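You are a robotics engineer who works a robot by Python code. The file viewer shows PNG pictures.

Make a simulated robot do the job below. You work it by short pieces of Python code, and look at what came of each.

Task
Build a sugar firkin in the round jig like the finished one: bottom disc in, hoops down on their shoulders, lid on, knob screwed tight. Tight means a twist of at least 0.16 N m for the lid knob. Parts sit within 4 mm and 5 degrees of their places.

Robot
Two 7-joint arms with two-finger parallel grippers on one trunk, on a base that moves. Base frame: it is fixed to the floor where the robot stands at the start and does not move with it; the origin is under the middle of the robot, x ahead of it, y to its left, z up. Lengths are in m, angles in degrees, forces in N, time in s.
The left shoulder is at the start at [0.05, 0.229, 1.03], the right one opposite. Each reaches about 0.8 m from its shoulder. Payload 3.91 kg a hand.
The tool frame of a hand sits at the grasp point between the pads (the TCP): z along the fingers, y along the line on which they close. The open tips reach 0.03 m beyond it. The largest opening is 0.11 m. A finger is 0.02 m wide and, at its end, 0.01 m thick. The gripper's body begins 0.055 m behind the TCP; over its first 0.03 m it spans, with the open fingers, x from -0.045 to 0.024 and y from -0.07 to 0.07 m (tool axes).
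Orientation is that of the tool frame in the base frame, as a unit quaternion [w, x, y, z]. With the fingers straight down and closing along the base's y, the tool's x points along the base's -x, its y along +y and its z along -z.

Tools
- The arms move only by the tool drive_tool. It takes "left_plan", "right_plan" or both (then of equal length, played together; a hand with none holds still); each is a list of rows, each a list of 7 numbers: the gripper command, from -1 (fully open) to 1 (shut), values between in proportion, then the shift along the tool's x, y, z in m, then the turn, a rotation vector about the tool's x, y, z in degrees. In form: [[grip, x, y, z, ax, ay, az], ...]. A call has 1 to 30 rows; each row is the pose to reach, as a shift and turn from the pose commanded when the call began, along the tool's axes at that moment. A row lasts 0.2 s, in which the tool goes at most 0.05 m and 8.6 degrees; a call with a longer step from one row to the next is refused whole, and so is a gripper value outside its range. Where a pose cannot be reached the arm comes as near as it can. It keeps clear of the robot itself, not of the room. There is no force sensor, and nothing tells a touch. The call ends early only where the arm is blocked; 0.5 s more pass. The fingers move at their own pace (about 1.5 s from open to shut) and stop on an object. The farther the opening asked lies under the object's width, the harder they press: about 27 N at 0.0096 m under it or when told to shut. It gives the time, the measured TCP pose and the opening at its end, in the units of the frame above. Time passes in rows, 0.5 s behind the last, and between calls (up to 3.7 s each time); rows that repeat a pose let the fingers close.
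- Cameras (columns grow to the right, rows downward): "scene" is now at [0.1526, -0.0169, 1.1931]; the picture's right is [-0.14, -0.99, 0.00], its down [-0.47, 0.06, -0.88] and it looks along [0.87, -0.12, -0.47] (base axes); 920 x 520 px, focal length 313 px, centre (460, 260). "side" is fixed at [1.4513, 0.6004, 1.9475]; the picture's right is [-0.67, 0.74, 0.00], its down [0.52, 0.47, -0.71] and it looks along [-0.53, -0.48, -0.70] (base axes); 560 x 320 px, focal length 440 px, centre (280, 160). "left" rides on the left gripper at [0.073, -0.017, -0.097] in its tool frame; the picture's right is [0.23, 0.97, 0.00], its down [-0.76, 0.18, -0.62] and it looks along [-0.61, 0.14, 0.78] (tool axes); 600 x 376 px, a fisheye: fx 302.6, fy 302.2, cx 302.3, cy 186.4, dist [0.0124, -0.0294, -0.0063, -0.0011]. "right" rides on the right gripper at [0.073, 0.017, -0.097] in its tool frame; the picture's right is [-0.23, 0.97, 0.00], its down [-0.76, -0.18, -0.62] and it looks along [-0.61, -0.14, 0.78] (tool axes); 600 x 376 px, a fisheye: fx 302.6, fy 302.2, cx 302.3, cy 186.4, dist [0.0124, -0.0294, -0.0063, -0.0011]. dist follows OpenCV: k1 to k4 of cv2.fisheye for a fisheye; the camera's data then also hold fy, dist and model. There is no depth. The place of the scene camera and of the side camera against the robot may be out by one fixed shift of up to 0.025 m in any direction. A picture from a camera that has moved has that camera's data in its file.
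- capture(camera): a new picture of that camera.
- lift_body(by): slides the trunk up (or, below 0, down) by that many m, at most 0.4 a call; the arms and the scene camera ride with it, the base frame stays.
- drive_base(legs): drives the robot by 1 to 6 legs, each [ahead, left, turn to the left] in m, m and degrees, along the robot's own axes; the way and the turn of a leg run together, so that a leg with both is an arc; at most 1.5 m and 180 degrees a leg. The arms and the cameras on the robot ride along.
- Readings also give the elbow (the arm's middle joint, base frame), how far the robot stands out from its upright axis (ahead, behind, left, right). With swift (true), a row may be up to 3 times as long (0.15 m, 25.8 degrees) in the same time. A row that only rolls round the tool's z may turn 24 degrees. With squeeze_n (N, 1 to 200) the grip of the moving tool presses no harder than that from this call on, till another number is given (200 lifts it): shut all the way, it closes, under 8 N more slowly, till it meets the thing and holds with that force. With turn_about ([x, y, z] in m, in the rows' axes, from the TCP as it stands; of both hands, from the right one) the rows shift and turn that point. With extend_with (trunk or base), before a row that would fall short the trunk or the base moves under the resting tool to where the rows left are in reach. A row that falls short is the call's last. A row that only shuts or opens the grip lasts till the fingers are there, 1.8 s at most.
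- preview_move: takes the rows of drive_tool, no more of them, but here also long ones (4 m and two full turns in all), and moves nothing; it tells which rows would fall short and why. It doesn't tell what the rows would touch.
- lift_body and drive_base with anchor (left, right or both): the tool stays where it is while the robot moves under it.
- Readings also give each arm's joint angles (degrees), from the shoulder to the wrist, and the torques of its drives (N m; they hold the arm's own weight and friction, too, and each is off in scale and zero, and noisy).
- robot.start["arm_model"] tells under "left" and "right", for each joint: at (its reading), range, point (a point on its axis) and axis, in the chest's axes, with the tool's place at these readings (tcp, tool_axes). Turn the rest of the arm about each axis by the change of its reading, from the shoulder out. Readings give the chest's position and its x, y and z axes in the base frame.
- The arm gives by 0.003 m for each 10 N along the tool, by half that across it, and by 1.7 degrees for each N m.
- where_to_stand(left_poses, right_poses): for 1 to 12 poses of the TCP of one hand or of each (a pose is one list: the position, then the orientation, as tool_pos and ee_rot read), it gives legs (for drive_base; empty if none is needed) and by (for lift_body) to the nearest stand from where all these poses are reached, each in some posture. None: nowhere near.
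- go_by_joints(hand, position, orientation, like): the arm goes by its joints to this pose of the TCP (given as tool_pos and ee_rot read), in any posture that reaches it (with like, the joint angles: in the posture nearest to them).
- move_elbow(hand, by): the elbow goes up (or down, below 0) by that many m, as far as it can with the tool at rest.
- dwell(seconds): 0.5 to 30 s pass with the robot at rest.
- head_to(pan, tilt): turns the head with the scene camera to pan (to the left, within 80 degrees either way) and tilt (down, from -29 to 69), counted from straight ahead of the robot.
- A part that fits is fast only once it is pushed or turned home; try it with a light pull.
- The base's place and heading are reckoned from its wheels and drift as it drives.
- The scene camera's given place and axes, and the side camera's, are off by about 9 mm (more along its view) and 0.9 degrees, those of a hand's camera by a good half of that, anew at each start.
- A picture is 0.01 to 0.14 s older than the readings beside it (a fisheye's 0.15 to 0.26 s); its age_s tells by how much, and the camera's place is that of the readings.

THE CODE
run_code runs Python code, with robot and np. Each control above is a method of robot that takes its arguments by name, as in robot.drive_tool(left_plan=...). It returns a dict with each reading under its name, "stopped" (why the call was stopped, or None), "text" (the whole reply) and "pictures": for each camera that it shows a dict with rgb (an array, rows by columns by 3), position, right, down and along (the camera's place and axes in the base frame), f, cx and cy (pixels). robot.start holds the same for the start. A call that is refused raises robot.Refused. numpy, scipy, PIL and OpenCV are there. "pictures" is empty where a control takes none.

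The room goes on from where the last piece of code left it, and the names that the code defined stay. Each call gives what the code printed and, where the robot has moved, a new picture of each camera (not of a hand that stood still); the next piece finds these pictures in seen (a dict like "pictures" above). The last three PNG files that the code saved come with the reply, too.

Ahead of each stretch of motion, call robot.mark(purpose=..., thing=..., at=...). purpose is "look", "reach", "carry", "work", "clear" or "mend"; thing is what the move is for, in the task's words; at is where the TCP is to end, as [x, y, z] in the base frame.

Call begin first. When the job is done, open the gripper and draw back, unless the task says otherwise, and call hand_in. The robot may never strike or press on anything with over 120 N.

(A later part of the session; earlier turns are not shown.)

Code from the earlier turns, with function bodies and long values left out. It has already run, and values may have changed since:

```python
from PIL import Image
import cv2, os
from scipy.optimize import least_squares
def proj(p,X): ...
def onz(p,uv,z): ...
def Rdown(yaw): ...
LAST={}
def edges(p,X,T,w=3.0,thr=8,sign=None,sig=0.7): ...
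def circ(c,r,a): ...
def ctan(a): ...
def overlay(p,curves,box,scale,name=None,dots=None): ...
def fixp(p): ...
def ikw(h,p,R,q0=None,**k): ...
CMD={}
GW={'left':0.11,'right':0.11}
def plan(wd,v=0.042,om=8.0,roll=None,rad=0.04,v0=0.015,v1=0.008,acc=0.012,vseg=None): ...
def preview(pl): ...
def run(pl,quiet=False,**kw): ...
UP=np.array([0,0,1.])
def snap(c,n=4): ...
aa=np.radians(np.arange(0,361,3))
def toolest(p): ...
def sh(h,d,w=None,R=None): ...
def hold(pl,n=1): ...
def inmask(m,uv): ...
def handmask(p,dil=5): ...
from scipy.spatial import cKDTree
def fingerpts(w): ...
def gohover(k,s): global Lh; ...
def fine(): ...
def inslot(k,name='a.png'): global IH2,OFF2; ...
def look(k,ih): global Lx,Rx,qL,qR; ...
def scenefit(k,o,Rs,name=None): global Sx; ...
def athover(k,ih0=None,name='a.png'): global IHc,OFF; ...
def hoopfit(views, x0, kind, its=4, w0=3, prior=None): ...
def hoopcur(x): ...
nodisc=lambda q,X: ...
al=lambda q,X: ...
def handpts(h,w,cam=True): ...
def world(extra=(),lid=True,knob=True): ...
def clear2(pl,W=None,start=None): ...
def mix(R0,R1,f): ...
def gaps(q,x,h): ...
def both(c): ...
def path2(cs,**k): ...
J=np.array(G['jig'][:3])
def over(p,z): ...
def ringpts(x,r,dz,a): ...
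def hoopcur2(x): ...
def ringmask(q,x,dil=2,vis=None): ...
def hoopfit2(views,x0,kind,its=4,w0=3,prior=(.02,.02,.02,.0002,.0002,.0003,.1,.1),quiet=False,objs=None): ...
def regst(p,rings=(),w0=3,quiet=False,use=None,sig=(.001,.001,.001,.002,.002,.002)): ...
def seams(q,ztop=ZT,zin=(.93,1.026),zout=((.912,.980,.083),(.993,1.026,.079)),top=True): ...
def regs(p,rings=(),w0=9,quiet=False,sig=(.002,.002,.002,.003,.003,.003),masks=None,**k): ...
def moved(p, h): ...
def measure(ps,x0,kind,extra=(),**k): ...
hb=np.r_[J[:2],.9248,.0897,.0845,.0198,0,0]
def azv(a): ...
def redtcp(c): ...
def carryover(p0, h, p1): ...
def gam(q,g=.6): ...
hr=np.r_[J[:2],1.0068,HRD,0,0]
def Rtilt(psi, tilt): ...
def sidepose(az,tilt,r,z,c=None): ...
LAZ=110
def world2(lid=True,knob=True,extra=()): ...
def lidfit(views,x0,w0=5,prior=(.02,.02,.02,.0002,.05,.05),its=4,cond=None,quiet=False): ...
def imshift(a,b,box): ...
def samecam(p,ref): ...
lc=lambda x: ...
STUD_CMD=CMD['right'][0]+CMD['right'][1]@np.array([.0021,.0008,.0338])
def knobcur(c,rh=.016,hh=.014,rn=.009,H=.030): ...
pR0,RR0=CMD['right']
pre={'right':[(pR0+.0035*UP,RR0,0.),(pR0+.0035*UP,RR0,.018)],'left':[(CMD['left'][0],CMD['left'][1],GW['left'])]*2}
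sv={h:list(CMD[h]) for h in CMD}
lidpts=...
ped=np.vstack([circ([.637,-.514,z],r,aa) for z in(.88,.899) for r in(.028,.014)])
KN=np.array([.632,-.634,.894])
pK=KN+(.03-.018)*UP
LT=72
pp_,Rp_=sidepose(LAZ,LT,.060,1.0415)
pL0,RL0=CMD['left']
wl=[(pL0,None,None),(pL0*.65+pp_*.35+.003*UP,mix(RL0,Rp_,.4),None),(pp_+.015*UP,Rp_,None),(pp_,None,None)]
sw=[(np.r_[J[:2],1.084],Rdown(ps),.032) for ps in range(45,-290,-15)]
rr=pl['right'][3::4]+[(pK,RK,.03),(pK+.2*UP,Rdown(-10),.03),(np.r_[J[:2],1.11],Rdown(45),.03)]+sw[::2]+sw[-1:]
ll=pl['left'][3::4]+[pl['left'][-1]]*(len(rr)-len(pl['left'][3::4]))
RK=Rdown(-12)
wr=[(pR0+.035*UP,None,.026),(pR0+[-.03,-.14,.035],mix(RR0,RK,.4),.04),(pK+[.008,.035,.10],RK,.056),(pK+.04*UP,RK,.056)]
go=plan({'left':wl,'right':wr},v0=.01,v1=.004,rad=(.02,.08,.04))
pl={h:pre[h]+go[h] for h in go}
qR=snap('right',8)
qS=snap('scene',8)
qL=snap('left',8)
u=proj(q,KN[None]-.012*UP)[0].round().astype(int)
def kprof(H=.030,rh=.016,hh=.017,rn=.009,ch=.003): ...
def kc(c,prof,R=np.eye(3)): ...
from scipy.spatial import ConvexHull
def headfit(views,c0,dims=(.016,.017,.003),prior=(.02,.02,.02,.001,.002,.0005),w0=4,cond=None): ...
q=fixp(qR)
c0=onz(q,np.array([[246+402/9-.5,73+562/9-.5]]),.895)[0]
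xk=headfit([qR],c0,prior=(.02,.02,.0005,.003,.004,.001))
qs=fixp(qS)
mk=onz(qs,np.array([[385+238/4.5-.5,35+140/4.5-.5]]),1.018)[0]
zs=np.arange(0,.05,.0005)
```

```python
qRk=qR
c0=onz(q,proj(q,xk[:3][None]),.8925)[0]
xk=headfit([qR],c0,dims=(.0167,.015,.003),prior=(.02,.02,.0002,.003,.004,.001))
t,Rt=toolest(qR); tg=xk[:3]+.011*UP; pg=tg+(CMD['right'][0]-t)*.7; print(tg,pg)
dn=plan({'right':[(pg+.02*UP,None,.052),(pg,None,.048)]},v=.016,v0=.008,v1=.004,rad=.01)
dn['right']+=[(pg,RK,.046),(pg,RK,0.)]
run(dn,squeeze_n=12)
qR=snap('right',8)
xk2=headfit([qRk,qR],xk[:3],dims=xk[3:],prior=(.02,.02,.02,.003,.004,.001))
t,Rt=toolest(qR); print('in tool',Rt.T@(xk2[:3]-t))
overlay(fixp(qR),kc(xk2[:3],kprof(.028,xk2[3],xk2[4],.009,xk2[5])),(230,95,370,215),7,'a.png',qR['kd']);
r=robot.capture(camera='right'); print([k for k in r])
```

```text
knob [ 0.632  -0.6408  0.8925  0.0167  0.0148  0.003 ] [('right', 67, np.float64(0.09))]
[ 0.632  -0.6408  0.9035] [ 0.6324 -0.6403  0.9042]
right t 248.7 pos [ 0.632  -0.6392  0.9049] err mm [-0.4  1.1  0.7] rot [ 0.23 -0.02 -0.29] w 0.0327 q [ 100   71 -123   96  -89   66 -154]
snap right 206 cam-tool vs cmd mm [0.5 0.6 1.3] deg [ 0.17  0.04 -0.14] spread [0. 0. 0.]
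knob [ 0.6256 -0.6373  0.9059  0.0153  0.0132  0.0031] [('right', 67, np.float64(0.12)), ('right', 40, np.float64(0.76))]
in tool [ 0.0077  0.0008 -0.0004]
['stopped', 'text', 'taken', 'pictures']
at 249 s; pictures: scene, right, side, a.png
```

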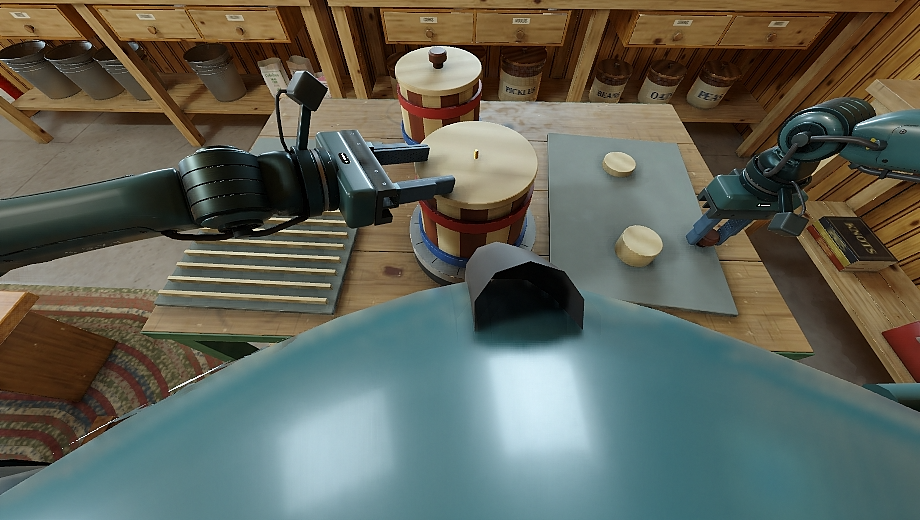

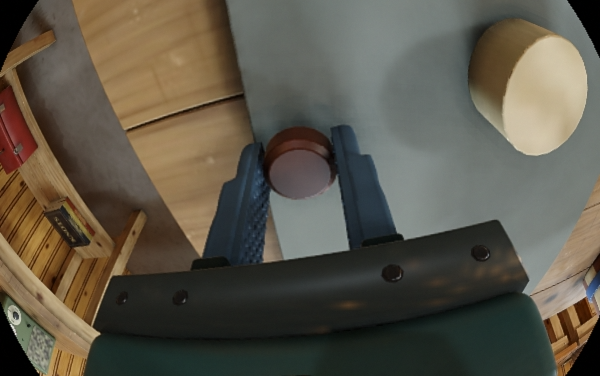

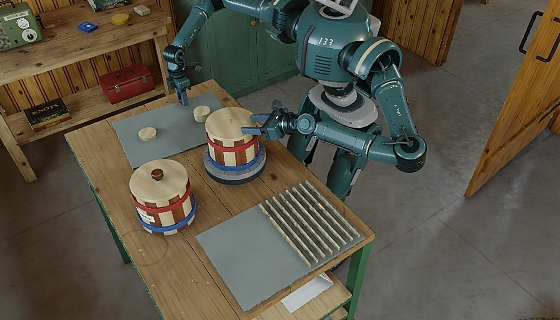

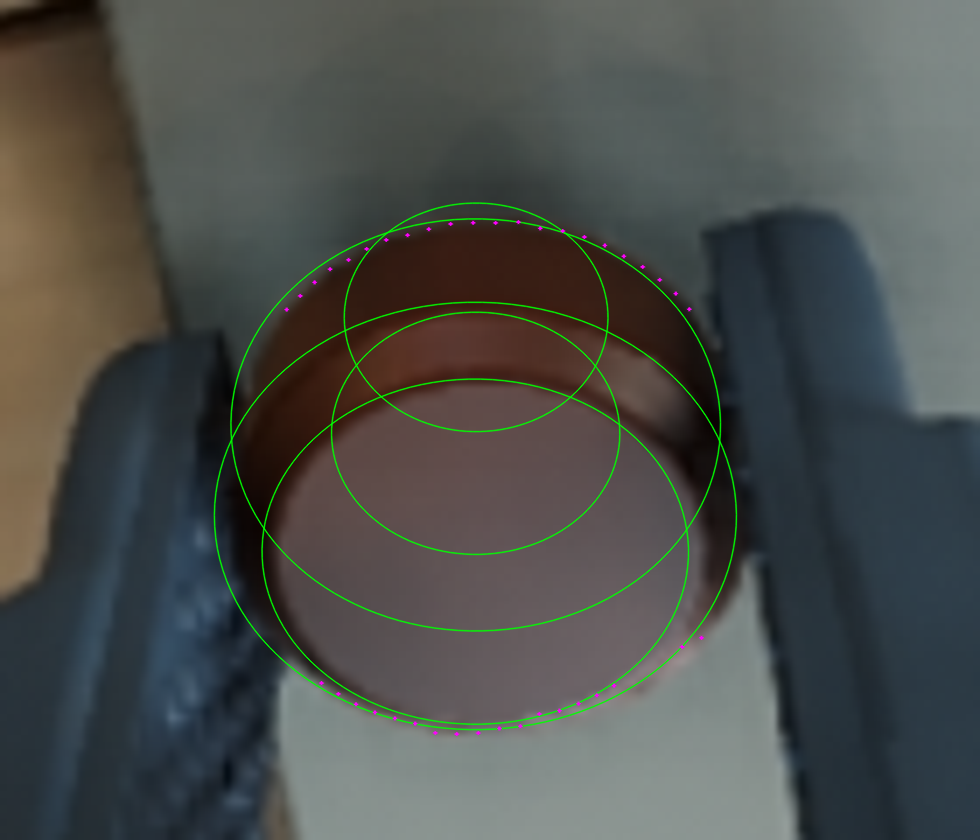

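```python
for zp in(.0003,.02):
    xk3=headfit([qR],xk[:3],dims=xk[3:],prior=(.02,.02,zp,.0001,.0002,.0001),w0=5); print('in tool',Rt.T@(xk3[:3]-t))
overlay(fixp(qR),kc(xk3[:3],kprof(.028,xk3[3],xk3[4],.009,xk3[5])),(230,95,370,215),7,'a.png',qR['kd'])
qL=snap('left',10)
xlL=lidfit([qL],np.r_[J[:2],1.0435,.081,0,0],w0=6,prior=(.02,.02,.02,.0001,.005,.005))
q=fixp(qL); S0=xlL[:3]
overlay(q,[circ(S0,.003,aa),circ(S0+.012*UP,.003,aa)],(280,50,325,95),18,'b.png'); overlay(q,lc(xlL),(150,10,430,230),3.5,'c.png',qL['ldots']);
```

```text
knob [ 0.6348 -0.6407  0.8925  0.0173  0.0148  0.003 ] [('right', 42, np.float64(0.11))]
in tool [-0.002  -0.0007  0.013 ]
knob [ 0.6326 -0.6397  0.896   0.0167  0.0148  0.003 ] [('right', 43, np.float64(0.12))]
in tool [ 0.0003 -0.0001  0.0095]
snap left 207 cam-tool vs cmd mm [ 0.1 -1.   3. ] deg [-0.42 -0.24 -0.28] spread [0. 0. 0.]
   left 99 0.09;lid [ 0.7228 -0.241   1.0454  0.081 ] [-0.04  0.02]
at 249 s; pictures: a.png, b.png, c.png
```

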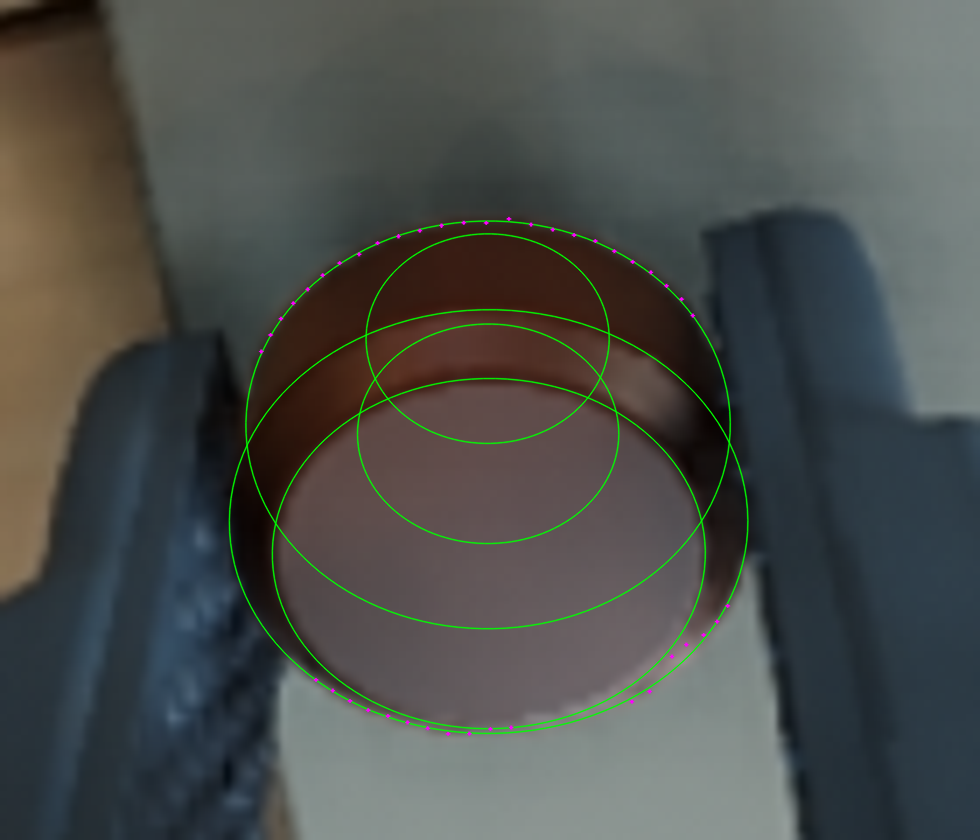

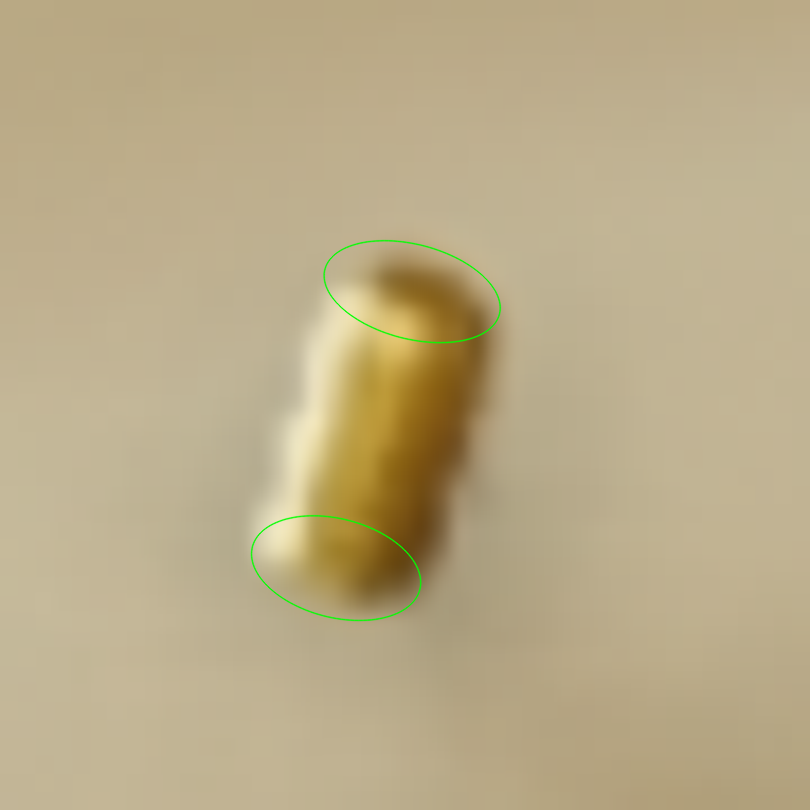

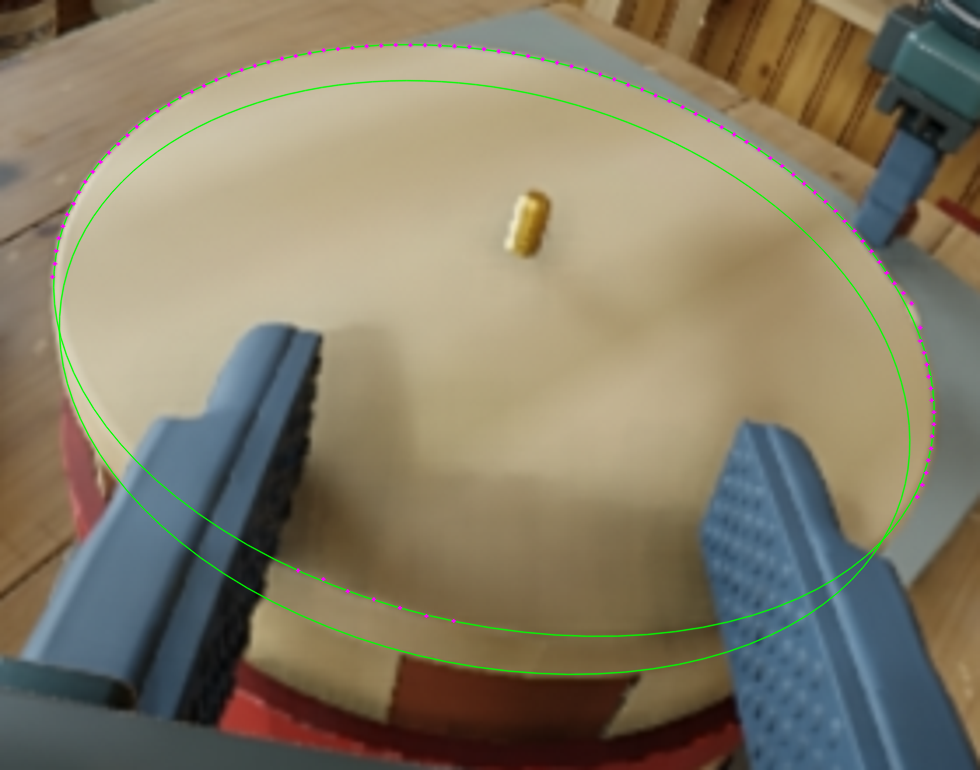

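```python
kin=np.array([0,-.0002,.010]); KH=.028; PS0=42
pe=np.r_[STUD_CMD[:2],1.098]; p0=CMD['right'][0]
pl=plan({'right':[(p0+[0,.004,.05],Rdown(-9),None),(np.r_[p0[:2]+.45*(pe-p0)[:2],1.115],Rdown(14),None),(np.r_[pe[:2]+[-.003,-.012],1.115],Rdown(PS0),None),(pe,None,None)]},v=.042,v0=.01,v1=.004,acc=.01,rad=(.03,.09,.012))
Wd=world2(lid=False,knob=False,extra=[lidpts,ped])
c=clear2({'left':[(CMD['left'][0],CMD['left'][1],GW['left'])]*len(pl['right']),'right':[(p,R,.033) for p,R,w in pl['right']]},Wd)
print('knob',[int(Wd.query(circ(p-.038*UP,.009,aa))[0].min()*1e3) for p,R,w in pl['right']])
r=preview(pl); assert 'every row' in r['text']
robot.mark(purpose='carry',thing='knob',at=[float(x) for x in np.r_[pe[:2],1.086]])
run(hold(pl,2))
qLs=qL; qSs=qS
qR=snap('right',8); qS=snap('scene',8); qL=snap('left',8)
print(LAST['right_joint torques'])
```

```text
left [1 1 1 1 1 1 1 1 1 1 1 1 1 1 1 1]
right [ 62  68  65  69  92 118 138 127  96  66  45  43  38  31  23  19]
between [361 359 344 317 290 262 237 211 185 159 130  97  68  51  40  36]
knob [88, 85, 76, 70, 84, 110, 135, 146, 111, 77, 45, 35, 35, 23, 12, 7]
16 rows: every row is in reach
right t 252.3 pos [ 0.7217 -0.2409  1.099 ] err mm [-0.5  1.5  1. ] rot [ 0.08 -0.21 -0.06] w 0.0327 q [ 110   16 -101   91  -70   85 -160]
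snap right 208 cam-tool vs cmd mm [-0.2  0.5  0.9] deg [ 0.26 -0.17  0.05] spread [0. 0. 0.]
snap left 210 cam-tool vs cmd mm [ 0.2 -1.1  2.9] deg [-0.41 -0.23 -0.26] spread [0. 0. 0.]
[13.77, 1.15, 6.55, -0.72, 0.08, -0.1, 0.11]
at 252 s; pictures: scene, right, side
```

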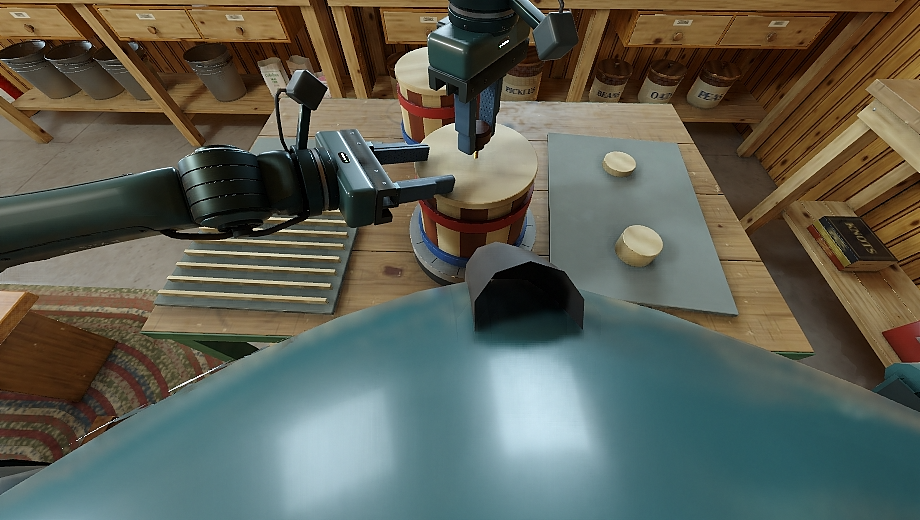

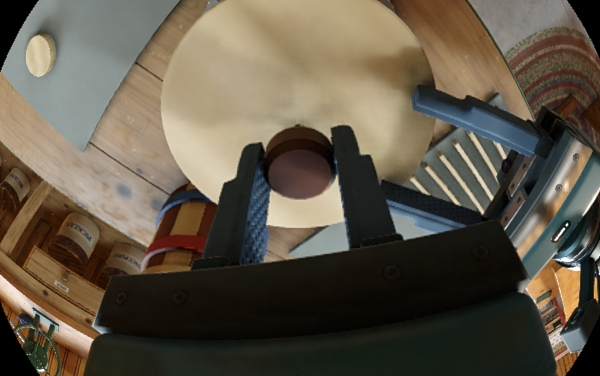

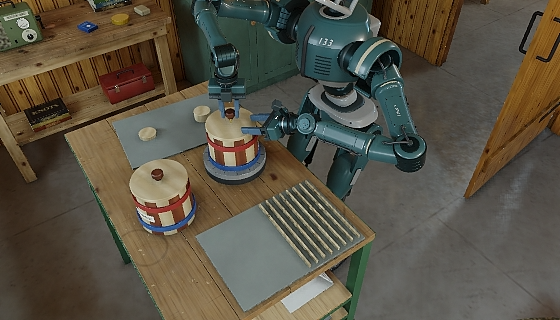

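```python
t,Rt=toolest(qR); ktop=t+Rt@kin
xk4=headfit([qR],ktop,dims=(.0168,.0148,.003),prior=(.02,.02,.02,.0001,.0002,.0001),w0=3); print('knob in tool',Rt.T@(xk4[:3]-t))
cnd=lambda p,X,uv,fc:~((uv[:,0]>405)&(uv[:,1]>75)&(uv[:,1]<125))&~((uv[:,0]>375)&(uv[:,1]>170))
for r_ in(.0823,.081):
    xl5=lidfit([qR],np.r_[J[:2],1.042,r_,0,0],w0=5,prior=(.02,.02,.02,.0001,.003,.003),cond=cnd); kb=xk4[:3]+KH*Rt[:,2]; print(r_,'knob foot - stud base mm',np.round((kb-xl5[:3])*1e3,1))
xl5=lidfit([qR],np.r_[J[:2],1.042,.0823,0,0],w0=5,prior=(.02,.02,.02,.0001,.003,.003),cond=cnd)
overlay(gam(fixp(qR)),[circ(xl5[:3],.003,aa)]+kc(xk4[:3],kprof(KH,.0168,.0148)),(255,105,345,205),9,'a.png')
a=samecam(qL,dict(qLs,dp=np.zeros(6))); print(imshift(qLs,qL,(20,60,140,170)))
overlay(gam(fixp(a)),[circ(S0,.003,aa),circ(S0+.012*UP,.003,aa)]+kc(S0+(kb-xl5[:3])+KH*UP,kprof(KH,.0168,.0148))[2:],(260,5,350,95),10,'b.png')
overlay(gam(fixp(a)),[],(260,5,350,95),10,'c.png');
```

```text
knob [ 0.7224 -0.2419  1.0884  0.0168  0.0148  0.003 ] [('right', 49, np.float64(0.1))]
knob in tool [-0.0003 -0.0002  0.0105]
   right 76 0.17;lid [ 0.7224 -0.2418  1.0427  0.0823] [-0.61 -0.04]
0.0823 knob foot - stud base mm [ 0.1  0.  17.6]
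   right 76 0.17;lid [ 0.7213 -0.2424  1.0452  0.081 ] [-0.61 -0.04]
0.081 knob foot - stud base mm [ 1.2  0.6 15.2]
   right 76 0.17;lid [ 0.7224 -0.2418  1.0427  0.0823] [-0.61 -0.04]
[0.0524 0.0238]
at 252 s; pictures: a.png, b.png, c.png
```

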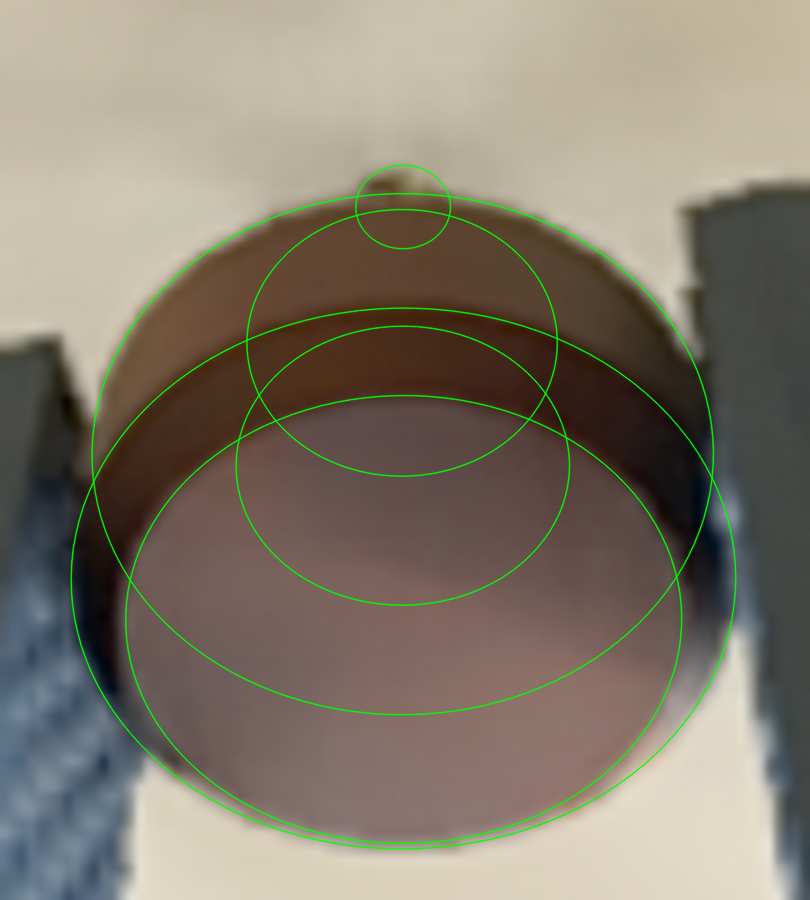

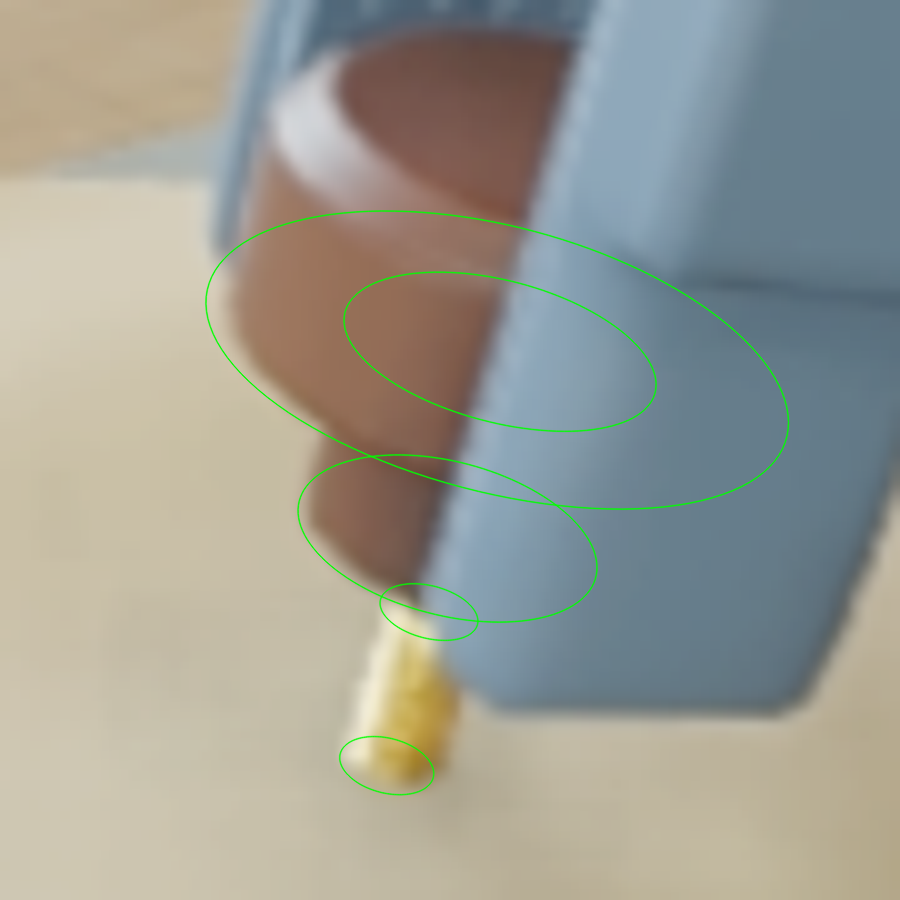

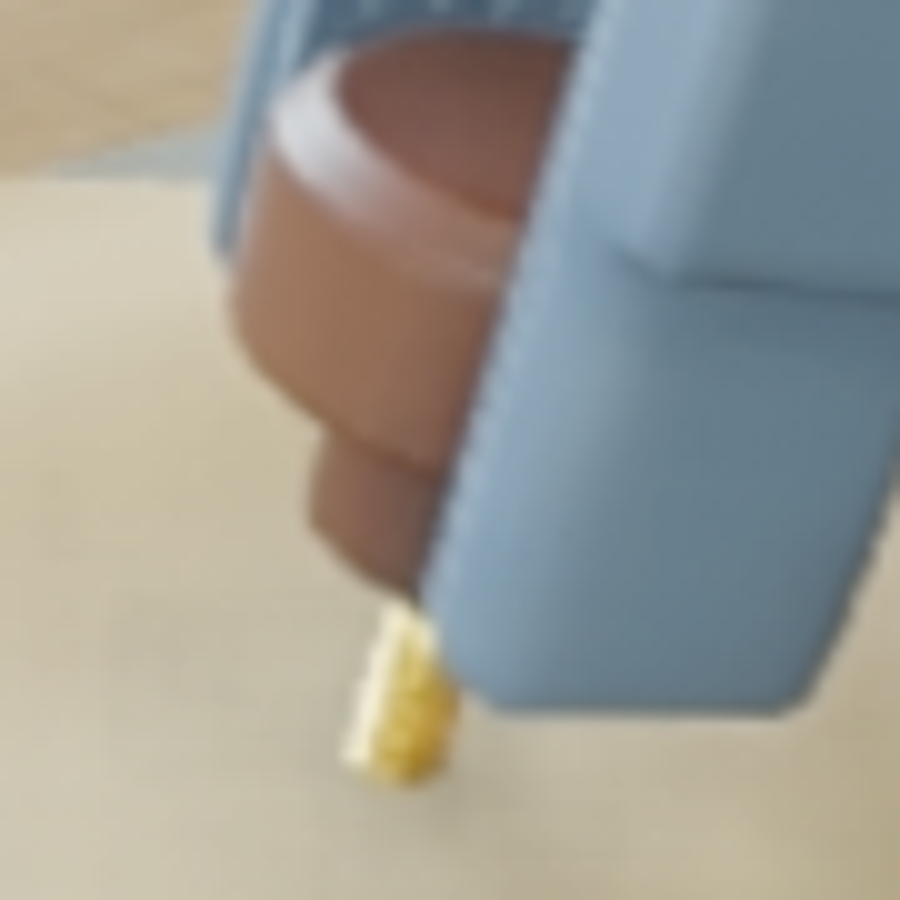

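```python
qLh=qL; ZH=CMD['right'][0][2]
def knobstate(tag=''):
    global qR,qL,qS
    qR=snap('right',6); qL=snap('left',8); qS=snap('scene',6)
    t,Rt=toolest(qR); x=headfit([qR],t+Rt@kin,dims=(.0168,.0148,.003),prior=(.02,.02,.02,.0001,.0002,.0001),w0=3)
    q=fixp(qR); FP=CMD['left'][0]+np.vstack([fingerpts(.056)])@CMD['left'][1].T; FP=FP[(FP-q['position'])@q['along']>.02]; T=cKDTree(proj(q,FP))
    l=lidfit([qR],np.r_[J[:2],1.042,.0823,0,0],w0=5,prior=(.02,.02,.02,.0001,.003,.003),cond=lambda p,X,uv,fc:T.query(uv)[0]>12,quiet=True)
    print(tag,'knob in tool',np.round(Rt.T@(x[:3]-t)*1e3,1),'foot-lid mm',np.round((x[:3]+KH*Rt[:,2]-l[:3])*1e3,1),'lid',l[:3],'torques R',LAST['right_joint torques'],'L',LAST['left_joint torques'])
    overlay(gam(fixp(qL)),[],(250,15,360,105),9,'c.png')
pl=plan({'right':[sh('right',[0,0,-.011])]},v=.003,v0=.003,v1=.002)
run(hold(pl,1)); knobstate()
```

```text
right t 253.4 pos [ 0.7212 -0.2426  1.0889] err mm [-1.  -0.2  1.9] rot [ 0.08 -0.21 -0.06] w 0.0327 q [ 110   16 -102   92  -71   83 -159]
snap right 211 cam-tool vs cmd mm [ 1.  -1.3 -0. ] deg [ 0.16 -0.14  0.02] spread [0. 0. 0.]
snap left 212 cam-tool vs cmd mm [ 0.2 -1.   2.9] deg [-0.41 -0.23 -0.27] spread [0. 0. 0.]
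knob [ 0.7237 -0.2436  1.0763  0.0168  0.0148  0.003 ] [('right', 50, np.float64(0.12))]
 knob in tool [-0.4 -0.3 10.6] foot-lid mm [ 0.1 -0.4  9.1] lid [ 0.7237 -0.2431  1.0392] torques R [13.76, 0.18, 6.66, -1.1, 0.04, -0.1, 0.1] L [6.92, 3.08, 4.24, 1.78, 0.04, 0.37, -0.14]
at 253 s; pictures: scene, right, side, c.png
```

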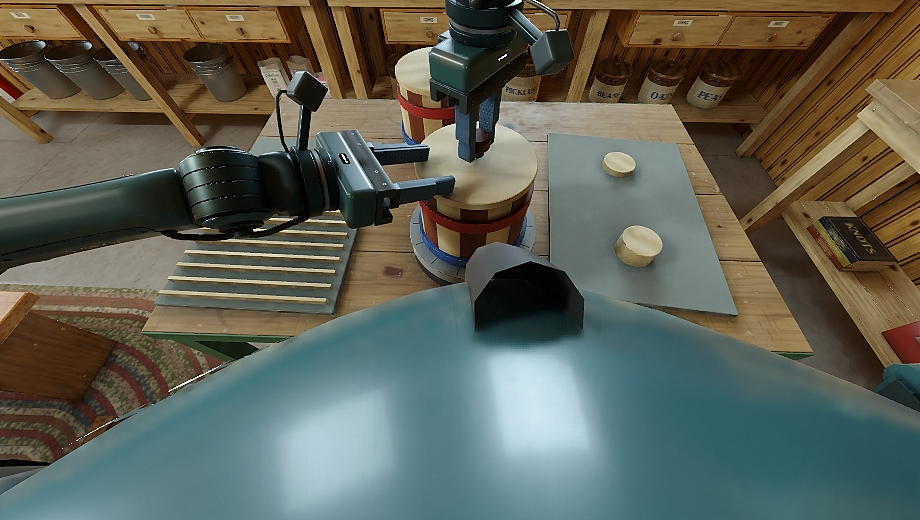

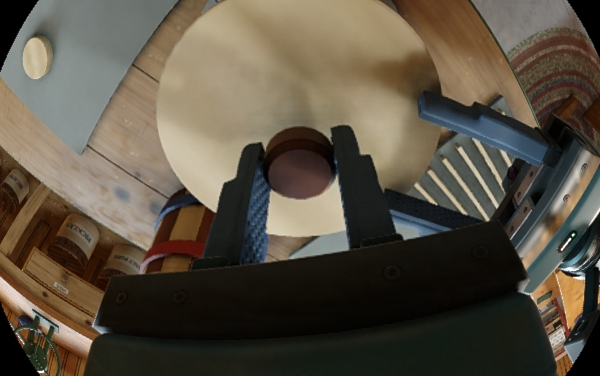

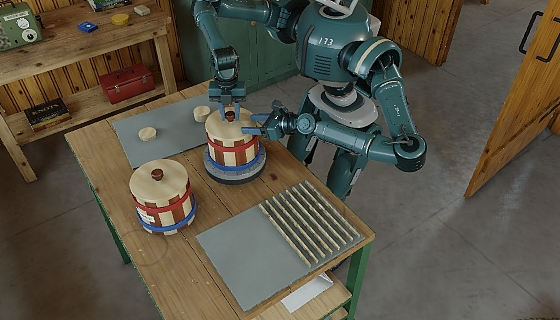

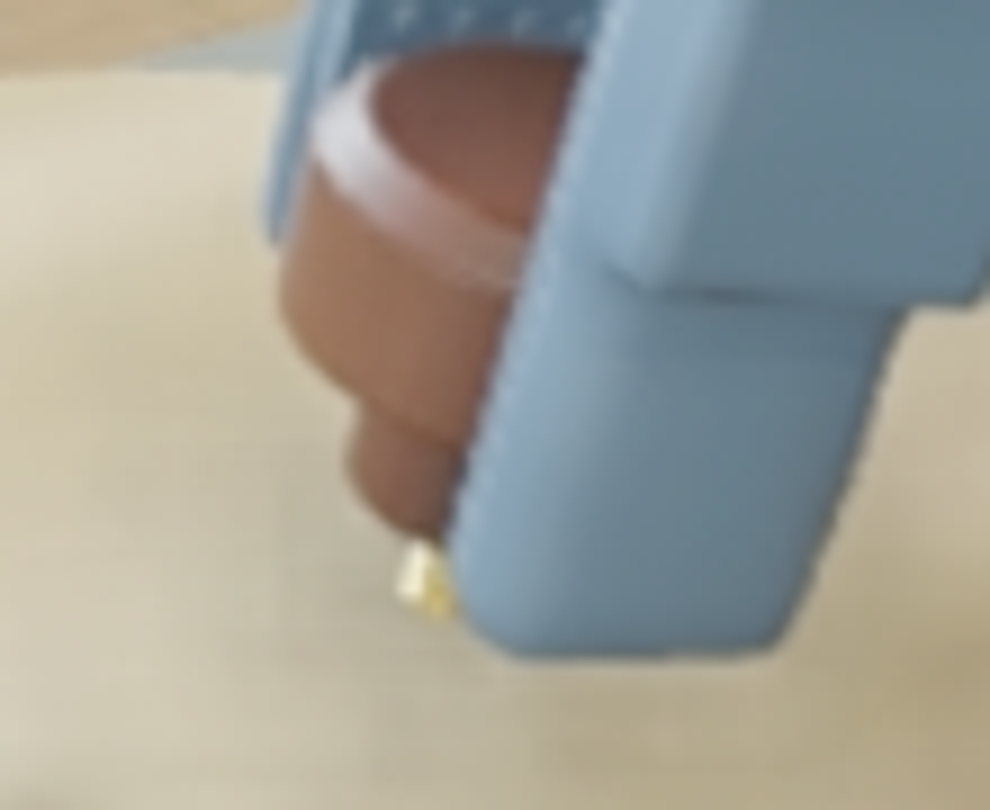

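```python
def vshift(p0,p1,box=(283,10,312,62),g=(0,8)):
    A=cv2.cvtColor(p0['rgb'],cv2.COLOR_RGB2GRAY).astype(np.float32); B=cv2.cvtColor(p1['rgb'],cv2.COLOR_RGB2GRAY).astype(np.float32)
    W_=np.float32([[1,0,box[0]+g[0]],[0,1,box[1]+g[1]]]); cc,W_=cv2.findTransformECC(A[box[1]:box[3],box[0]:box[2]],B,W_,cv2.MOTION_TRANSLATION,(3,200,1e-6),None,1)
    return cc,W_[:,2]-box[:2]
q=fixp(qLs); X=S0+[0,0,.036]; print('px per mm down',(proj(q,(X-.008*UP)[None])-proj(q,X[None]))/8)
print(vshift(qLh,qL,g=(-2,9)),imshift(qLs,qL,(20,60,140,170)),imshift(qLs,qL,(240,185,345,235)))
Image.fromarray(np.hstack([overlay(gam(fixp(p)),[],(270,5,335,95),9) for p in(qLh,qL)])).save('a.png')
```

```text
px per mm down [[-0.4199  1.4718]]
(0.9813495676345235, array([-2.5118, 12.2342])) [0.022  0.0912] [-0.0018  0.1435]
at 253 s; pictures: a.png
```

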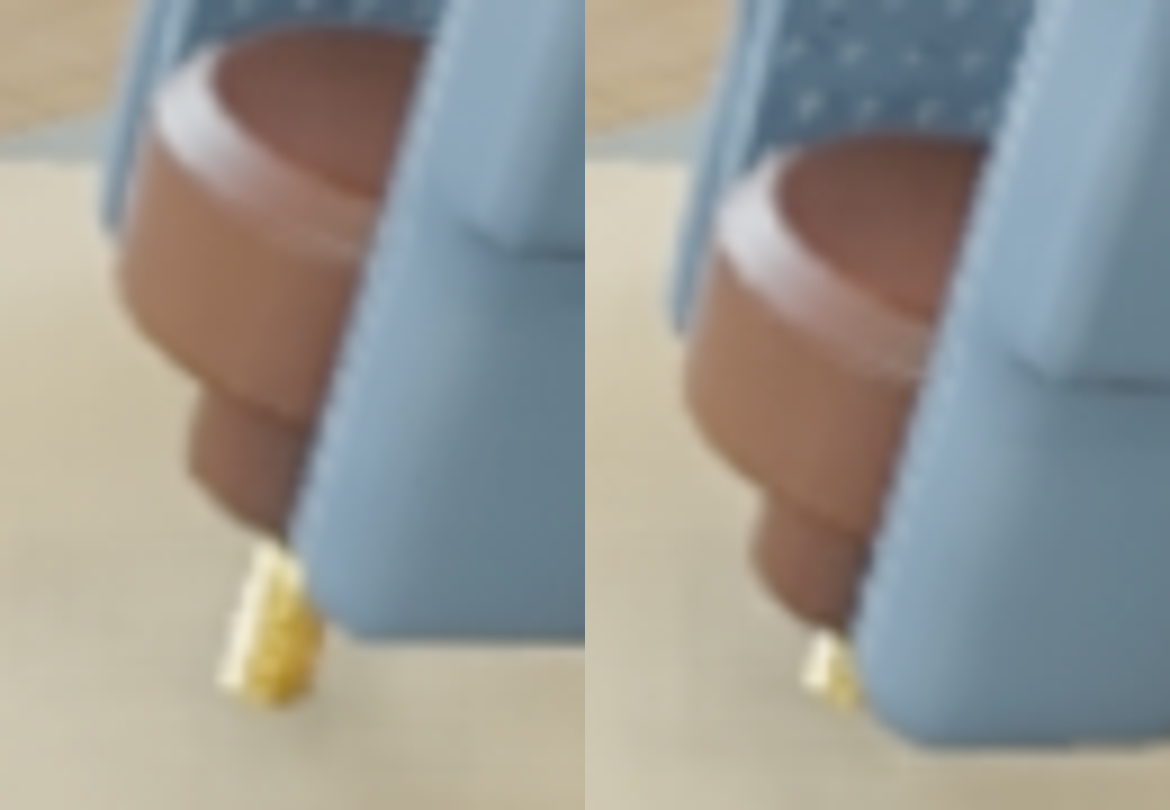

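```python
qL1=qL
pl=plan({'right':[sh('right',[0,0,-.0035])]},v=.002,v0=.002,v1=.002)
run(hold(pl,1)); knobstate(); print(vshift(qL1,qL,box=(280,22,309,72),g=(-.5,2)))
```

```text
right t 254.1 pos [ 0.7214 -0.2431  1.0849] err mm [-0.8 -0.7  1.4] rot [ 0.19 -0.17 -0.06] w 0.0327 q [ 110   16 -103   92  -71   83 -159]
snap right 214 cam-tool vs cmd mm [ 0.  -0.9  1.2] deg [ 0.3  -0.21 -0.1 ] spread [0. 0. 0.]
snap left 215 cam-tool vs cmd mm [ 0.2 -1.   2.9] deg [-0.39 -0.23 -0.26] spread [0. 0. 0.]
knob [ 0.7228 -0.2432  1.074   0.0168  0.0148  0.003 ] [('right', 50, np.float64(0.18))]
 knob in tool [-0.5 -0.3 10.7] foot-lid mm [ 0.4 -0.5  4.3] lid [ 0.7225 -0.2425  1.0417] torques R [12.39, 0.27, 5.91, -0.21, 0.24, 0.02, 0.11] L [6.3, 2.5, 4.16, 1.67, -0.03, 0.32, -0.14]
(0.9879298466456496, array([-2.3701,  6.854 ]))
at 254 s; pictures: scene, right, side, c.png
```

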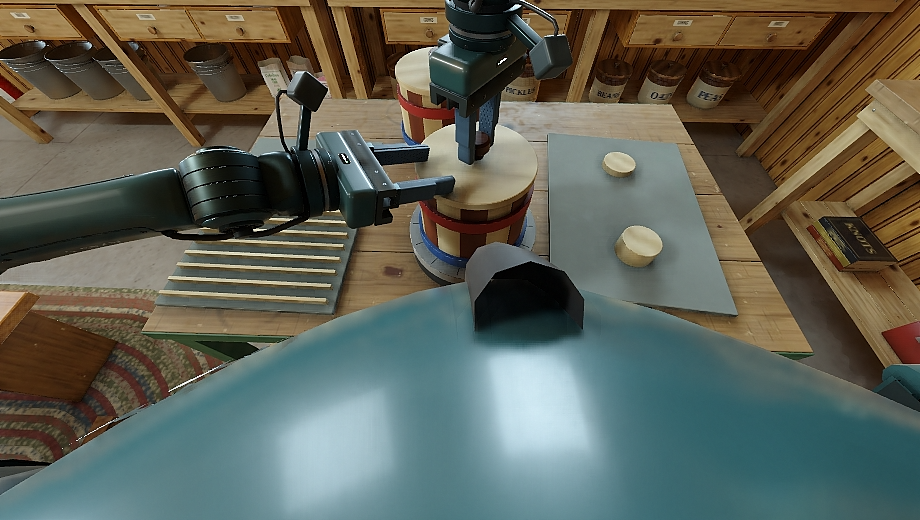

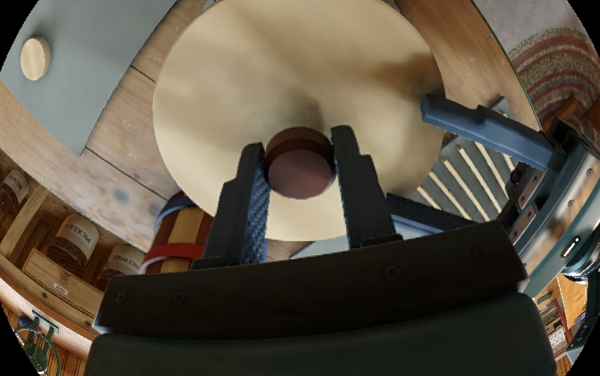

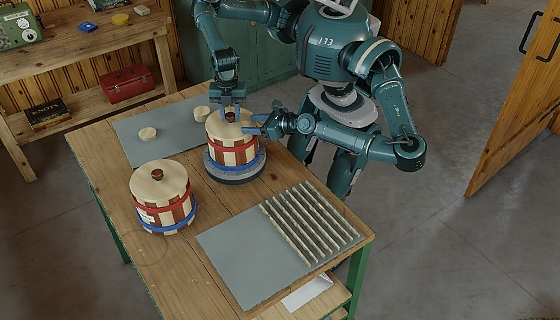

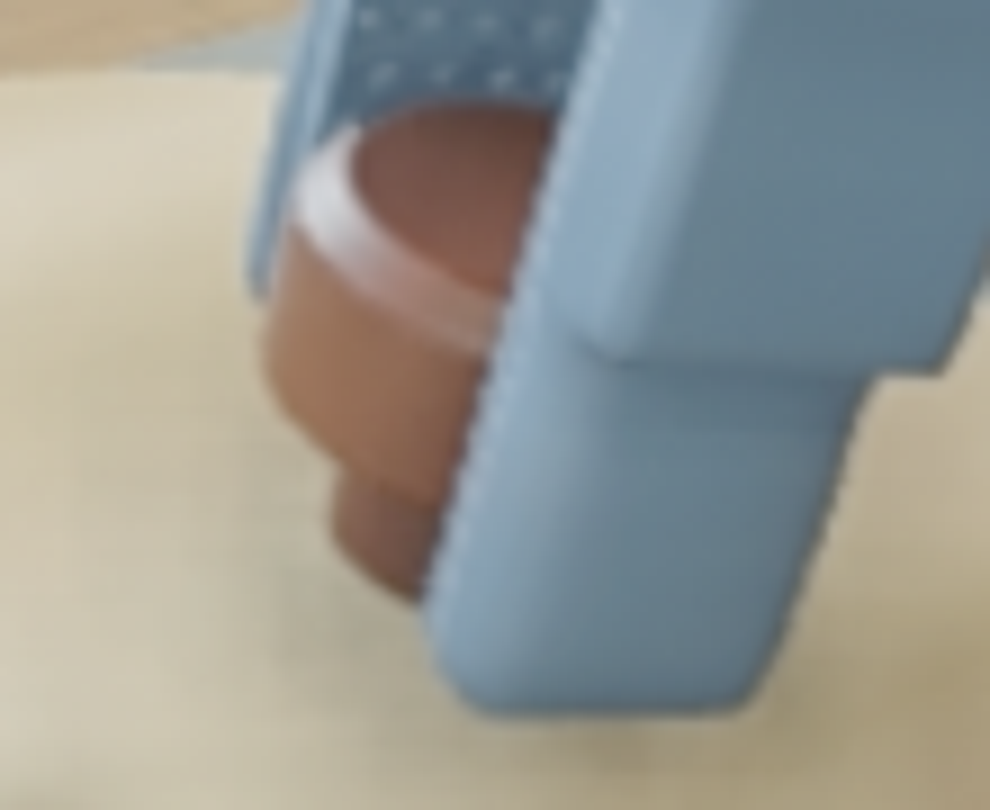

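```python
PS=PS0
def turn(deg,dz=0.,step=20.,first=8.):
    """clockwise by deg; the first row also sinks by dz"""
    global PS
    p=CMD['right'][0]-dz*UP; w=GW['right']; angs=[first]+list(np.linspace(first,deg,int(np.ceil((deg-first)/step))+1)[1:])
    s=[(p,Rdown(PS-a),w) for a in angs]; PS-=deg
    return {'right':s}
robot.mark(purpose='work',thing='knob',at=[float(x) for x in CMD['right'][0]-.004*UP])
qLa=qL
run(turn(180,.0018)); knobstate('180:')
print(imshift(qLs,qL,(20,60,140,170)),imshift(qLs,qL,(240,185,345,235)))
```

```text
right t 256.6 pos [ 0.7225 -0.2422  1.084 ] err mm [0.3 0.2 2.3] rot [ 0.11  0.04 -0.06] w 0.0327 q [ 126    9 -124   92  -52   67   12]
snap right 217 cam-tool vs cmd mm [-0.5 -0.3  2.9] deg [-0.03 -0.09 -0.04] spread [0. 0. 0.]
snap left 218 cam-tool vs cmd mm [-0.2 -1.2  3. ] deg [-0.37 -0.23 -0.27] spread [0. 0. 0.]
knob [ 0.7214 -0.2426  1.0746  0.0168  0.0148  0.003 ] [('right', 49, np.float64(0.07))]
180: knob in tool [-0.2 -0.2 10. ] foot-lid mm [-0.7 -0.2  3.7] lid [ 0.7222 -0.2424  1.0429] torques R [12.08, 0.62, 4.26, -2.23, 0.01, -0.57, 0.17] L [6.97, 3.21, 4.43, 1.84, -0.01, 0.3, -0.13]
[-0.0012 -0.1253] [-0.7644 -0.4175]
at 257 s; pictures: scene, right, side, c.png
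```

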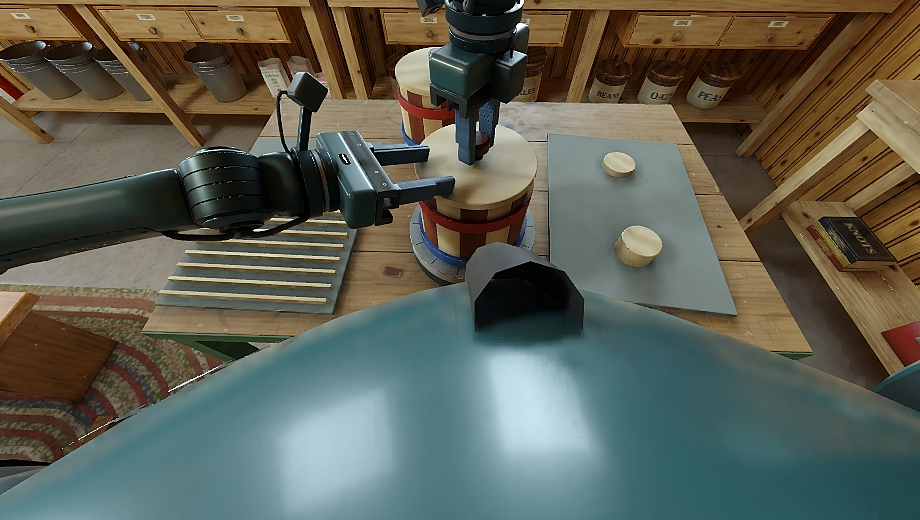

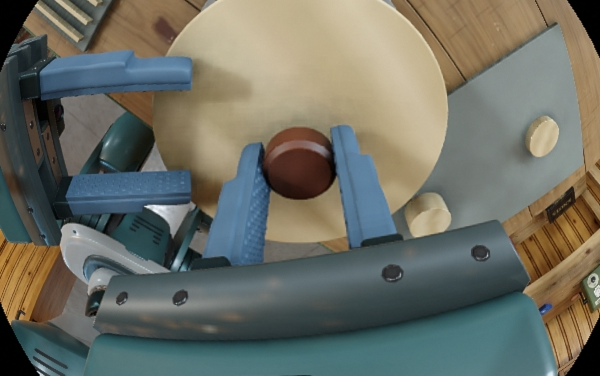

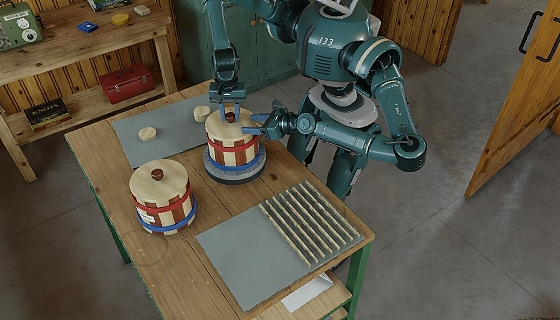

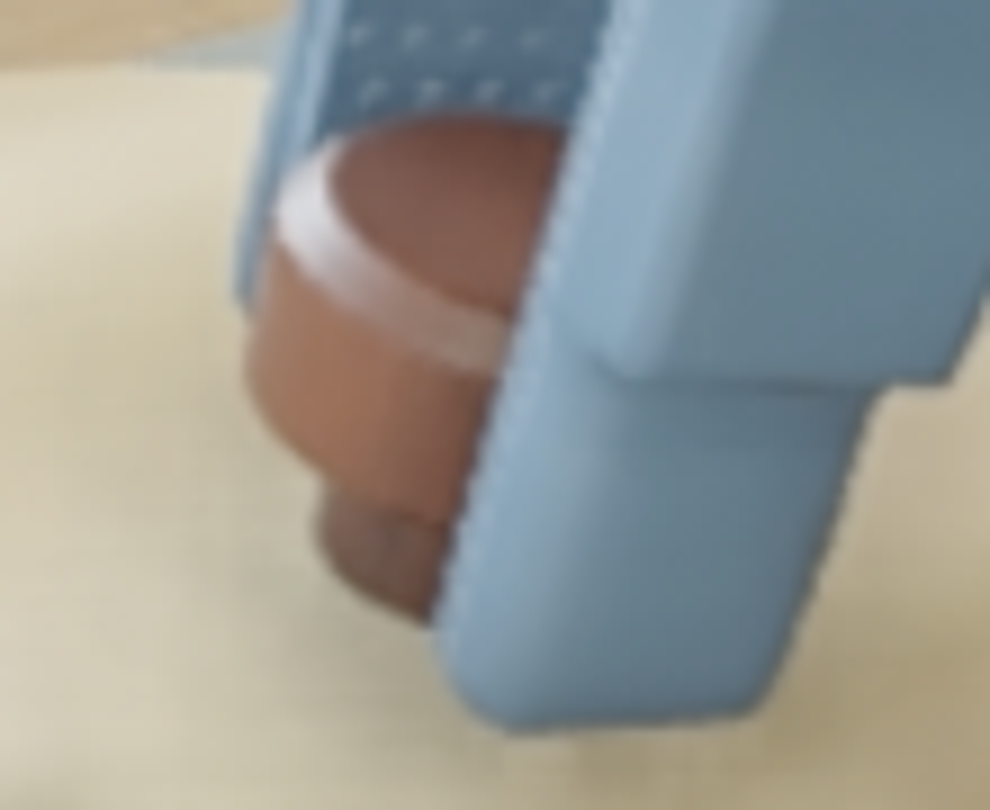

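```python
print(vshift(qLa,qL,box=(278,28,304,78),g=(-1,1.5)))
print(LAST["right joints allow a turn about the tool's z of"])
qLb=qL
run(turn(144,.0006)); knobstate('324:')
print(imshift(qLs,qL,(20,60,140,170)),imshift(qLs,qL,(240,185,345,235)))
```

```text
(0.9322088896985316, array([-1.333 ,  2.0408]))
[180.0, -190.0]
right t 258.6 pos [ 0.7238 -0.2426  1.0836] err mm [ 1.6 -0.2  2.5] rot [-0.02 -0.16  0.3 ] w 0.0327 q [ 132    4 -133   92  -41   61  149]
snap right 220 cam-tool vs cmd mm [0.1 1.  1.8] deg [ 0.09 -0.14  0.33] spread [0. 0. 0.]
snap left 221 cam-tool vs cmd mm [-0.1 -1.   3. ] deg [-0.39 -0.23 -0.27] spread [0. 0. 0.]
knob [ 0.7226 -0.2411  1.0728  0.0168  0.0148  0.003 ] [('right', 49, np.float64(0.13))]
324: knob in tool [-0.3 -0.2 10. ] foot-lid mm [0.2 0.6 3. ] lid [ 0.7225 -0.2416  1.0419] torques R [11.06, 1.67, 3.37, -2.77, -0.08, -0.23, 0.2] L [6.97, 3.0, 4.44, 1.69, 0.02, 0.31, -0.12]
[-0.0403 -0.1411] [-0.7965 -0.183 ]
at 259 s; pictures: scene, right, side, c.png
```

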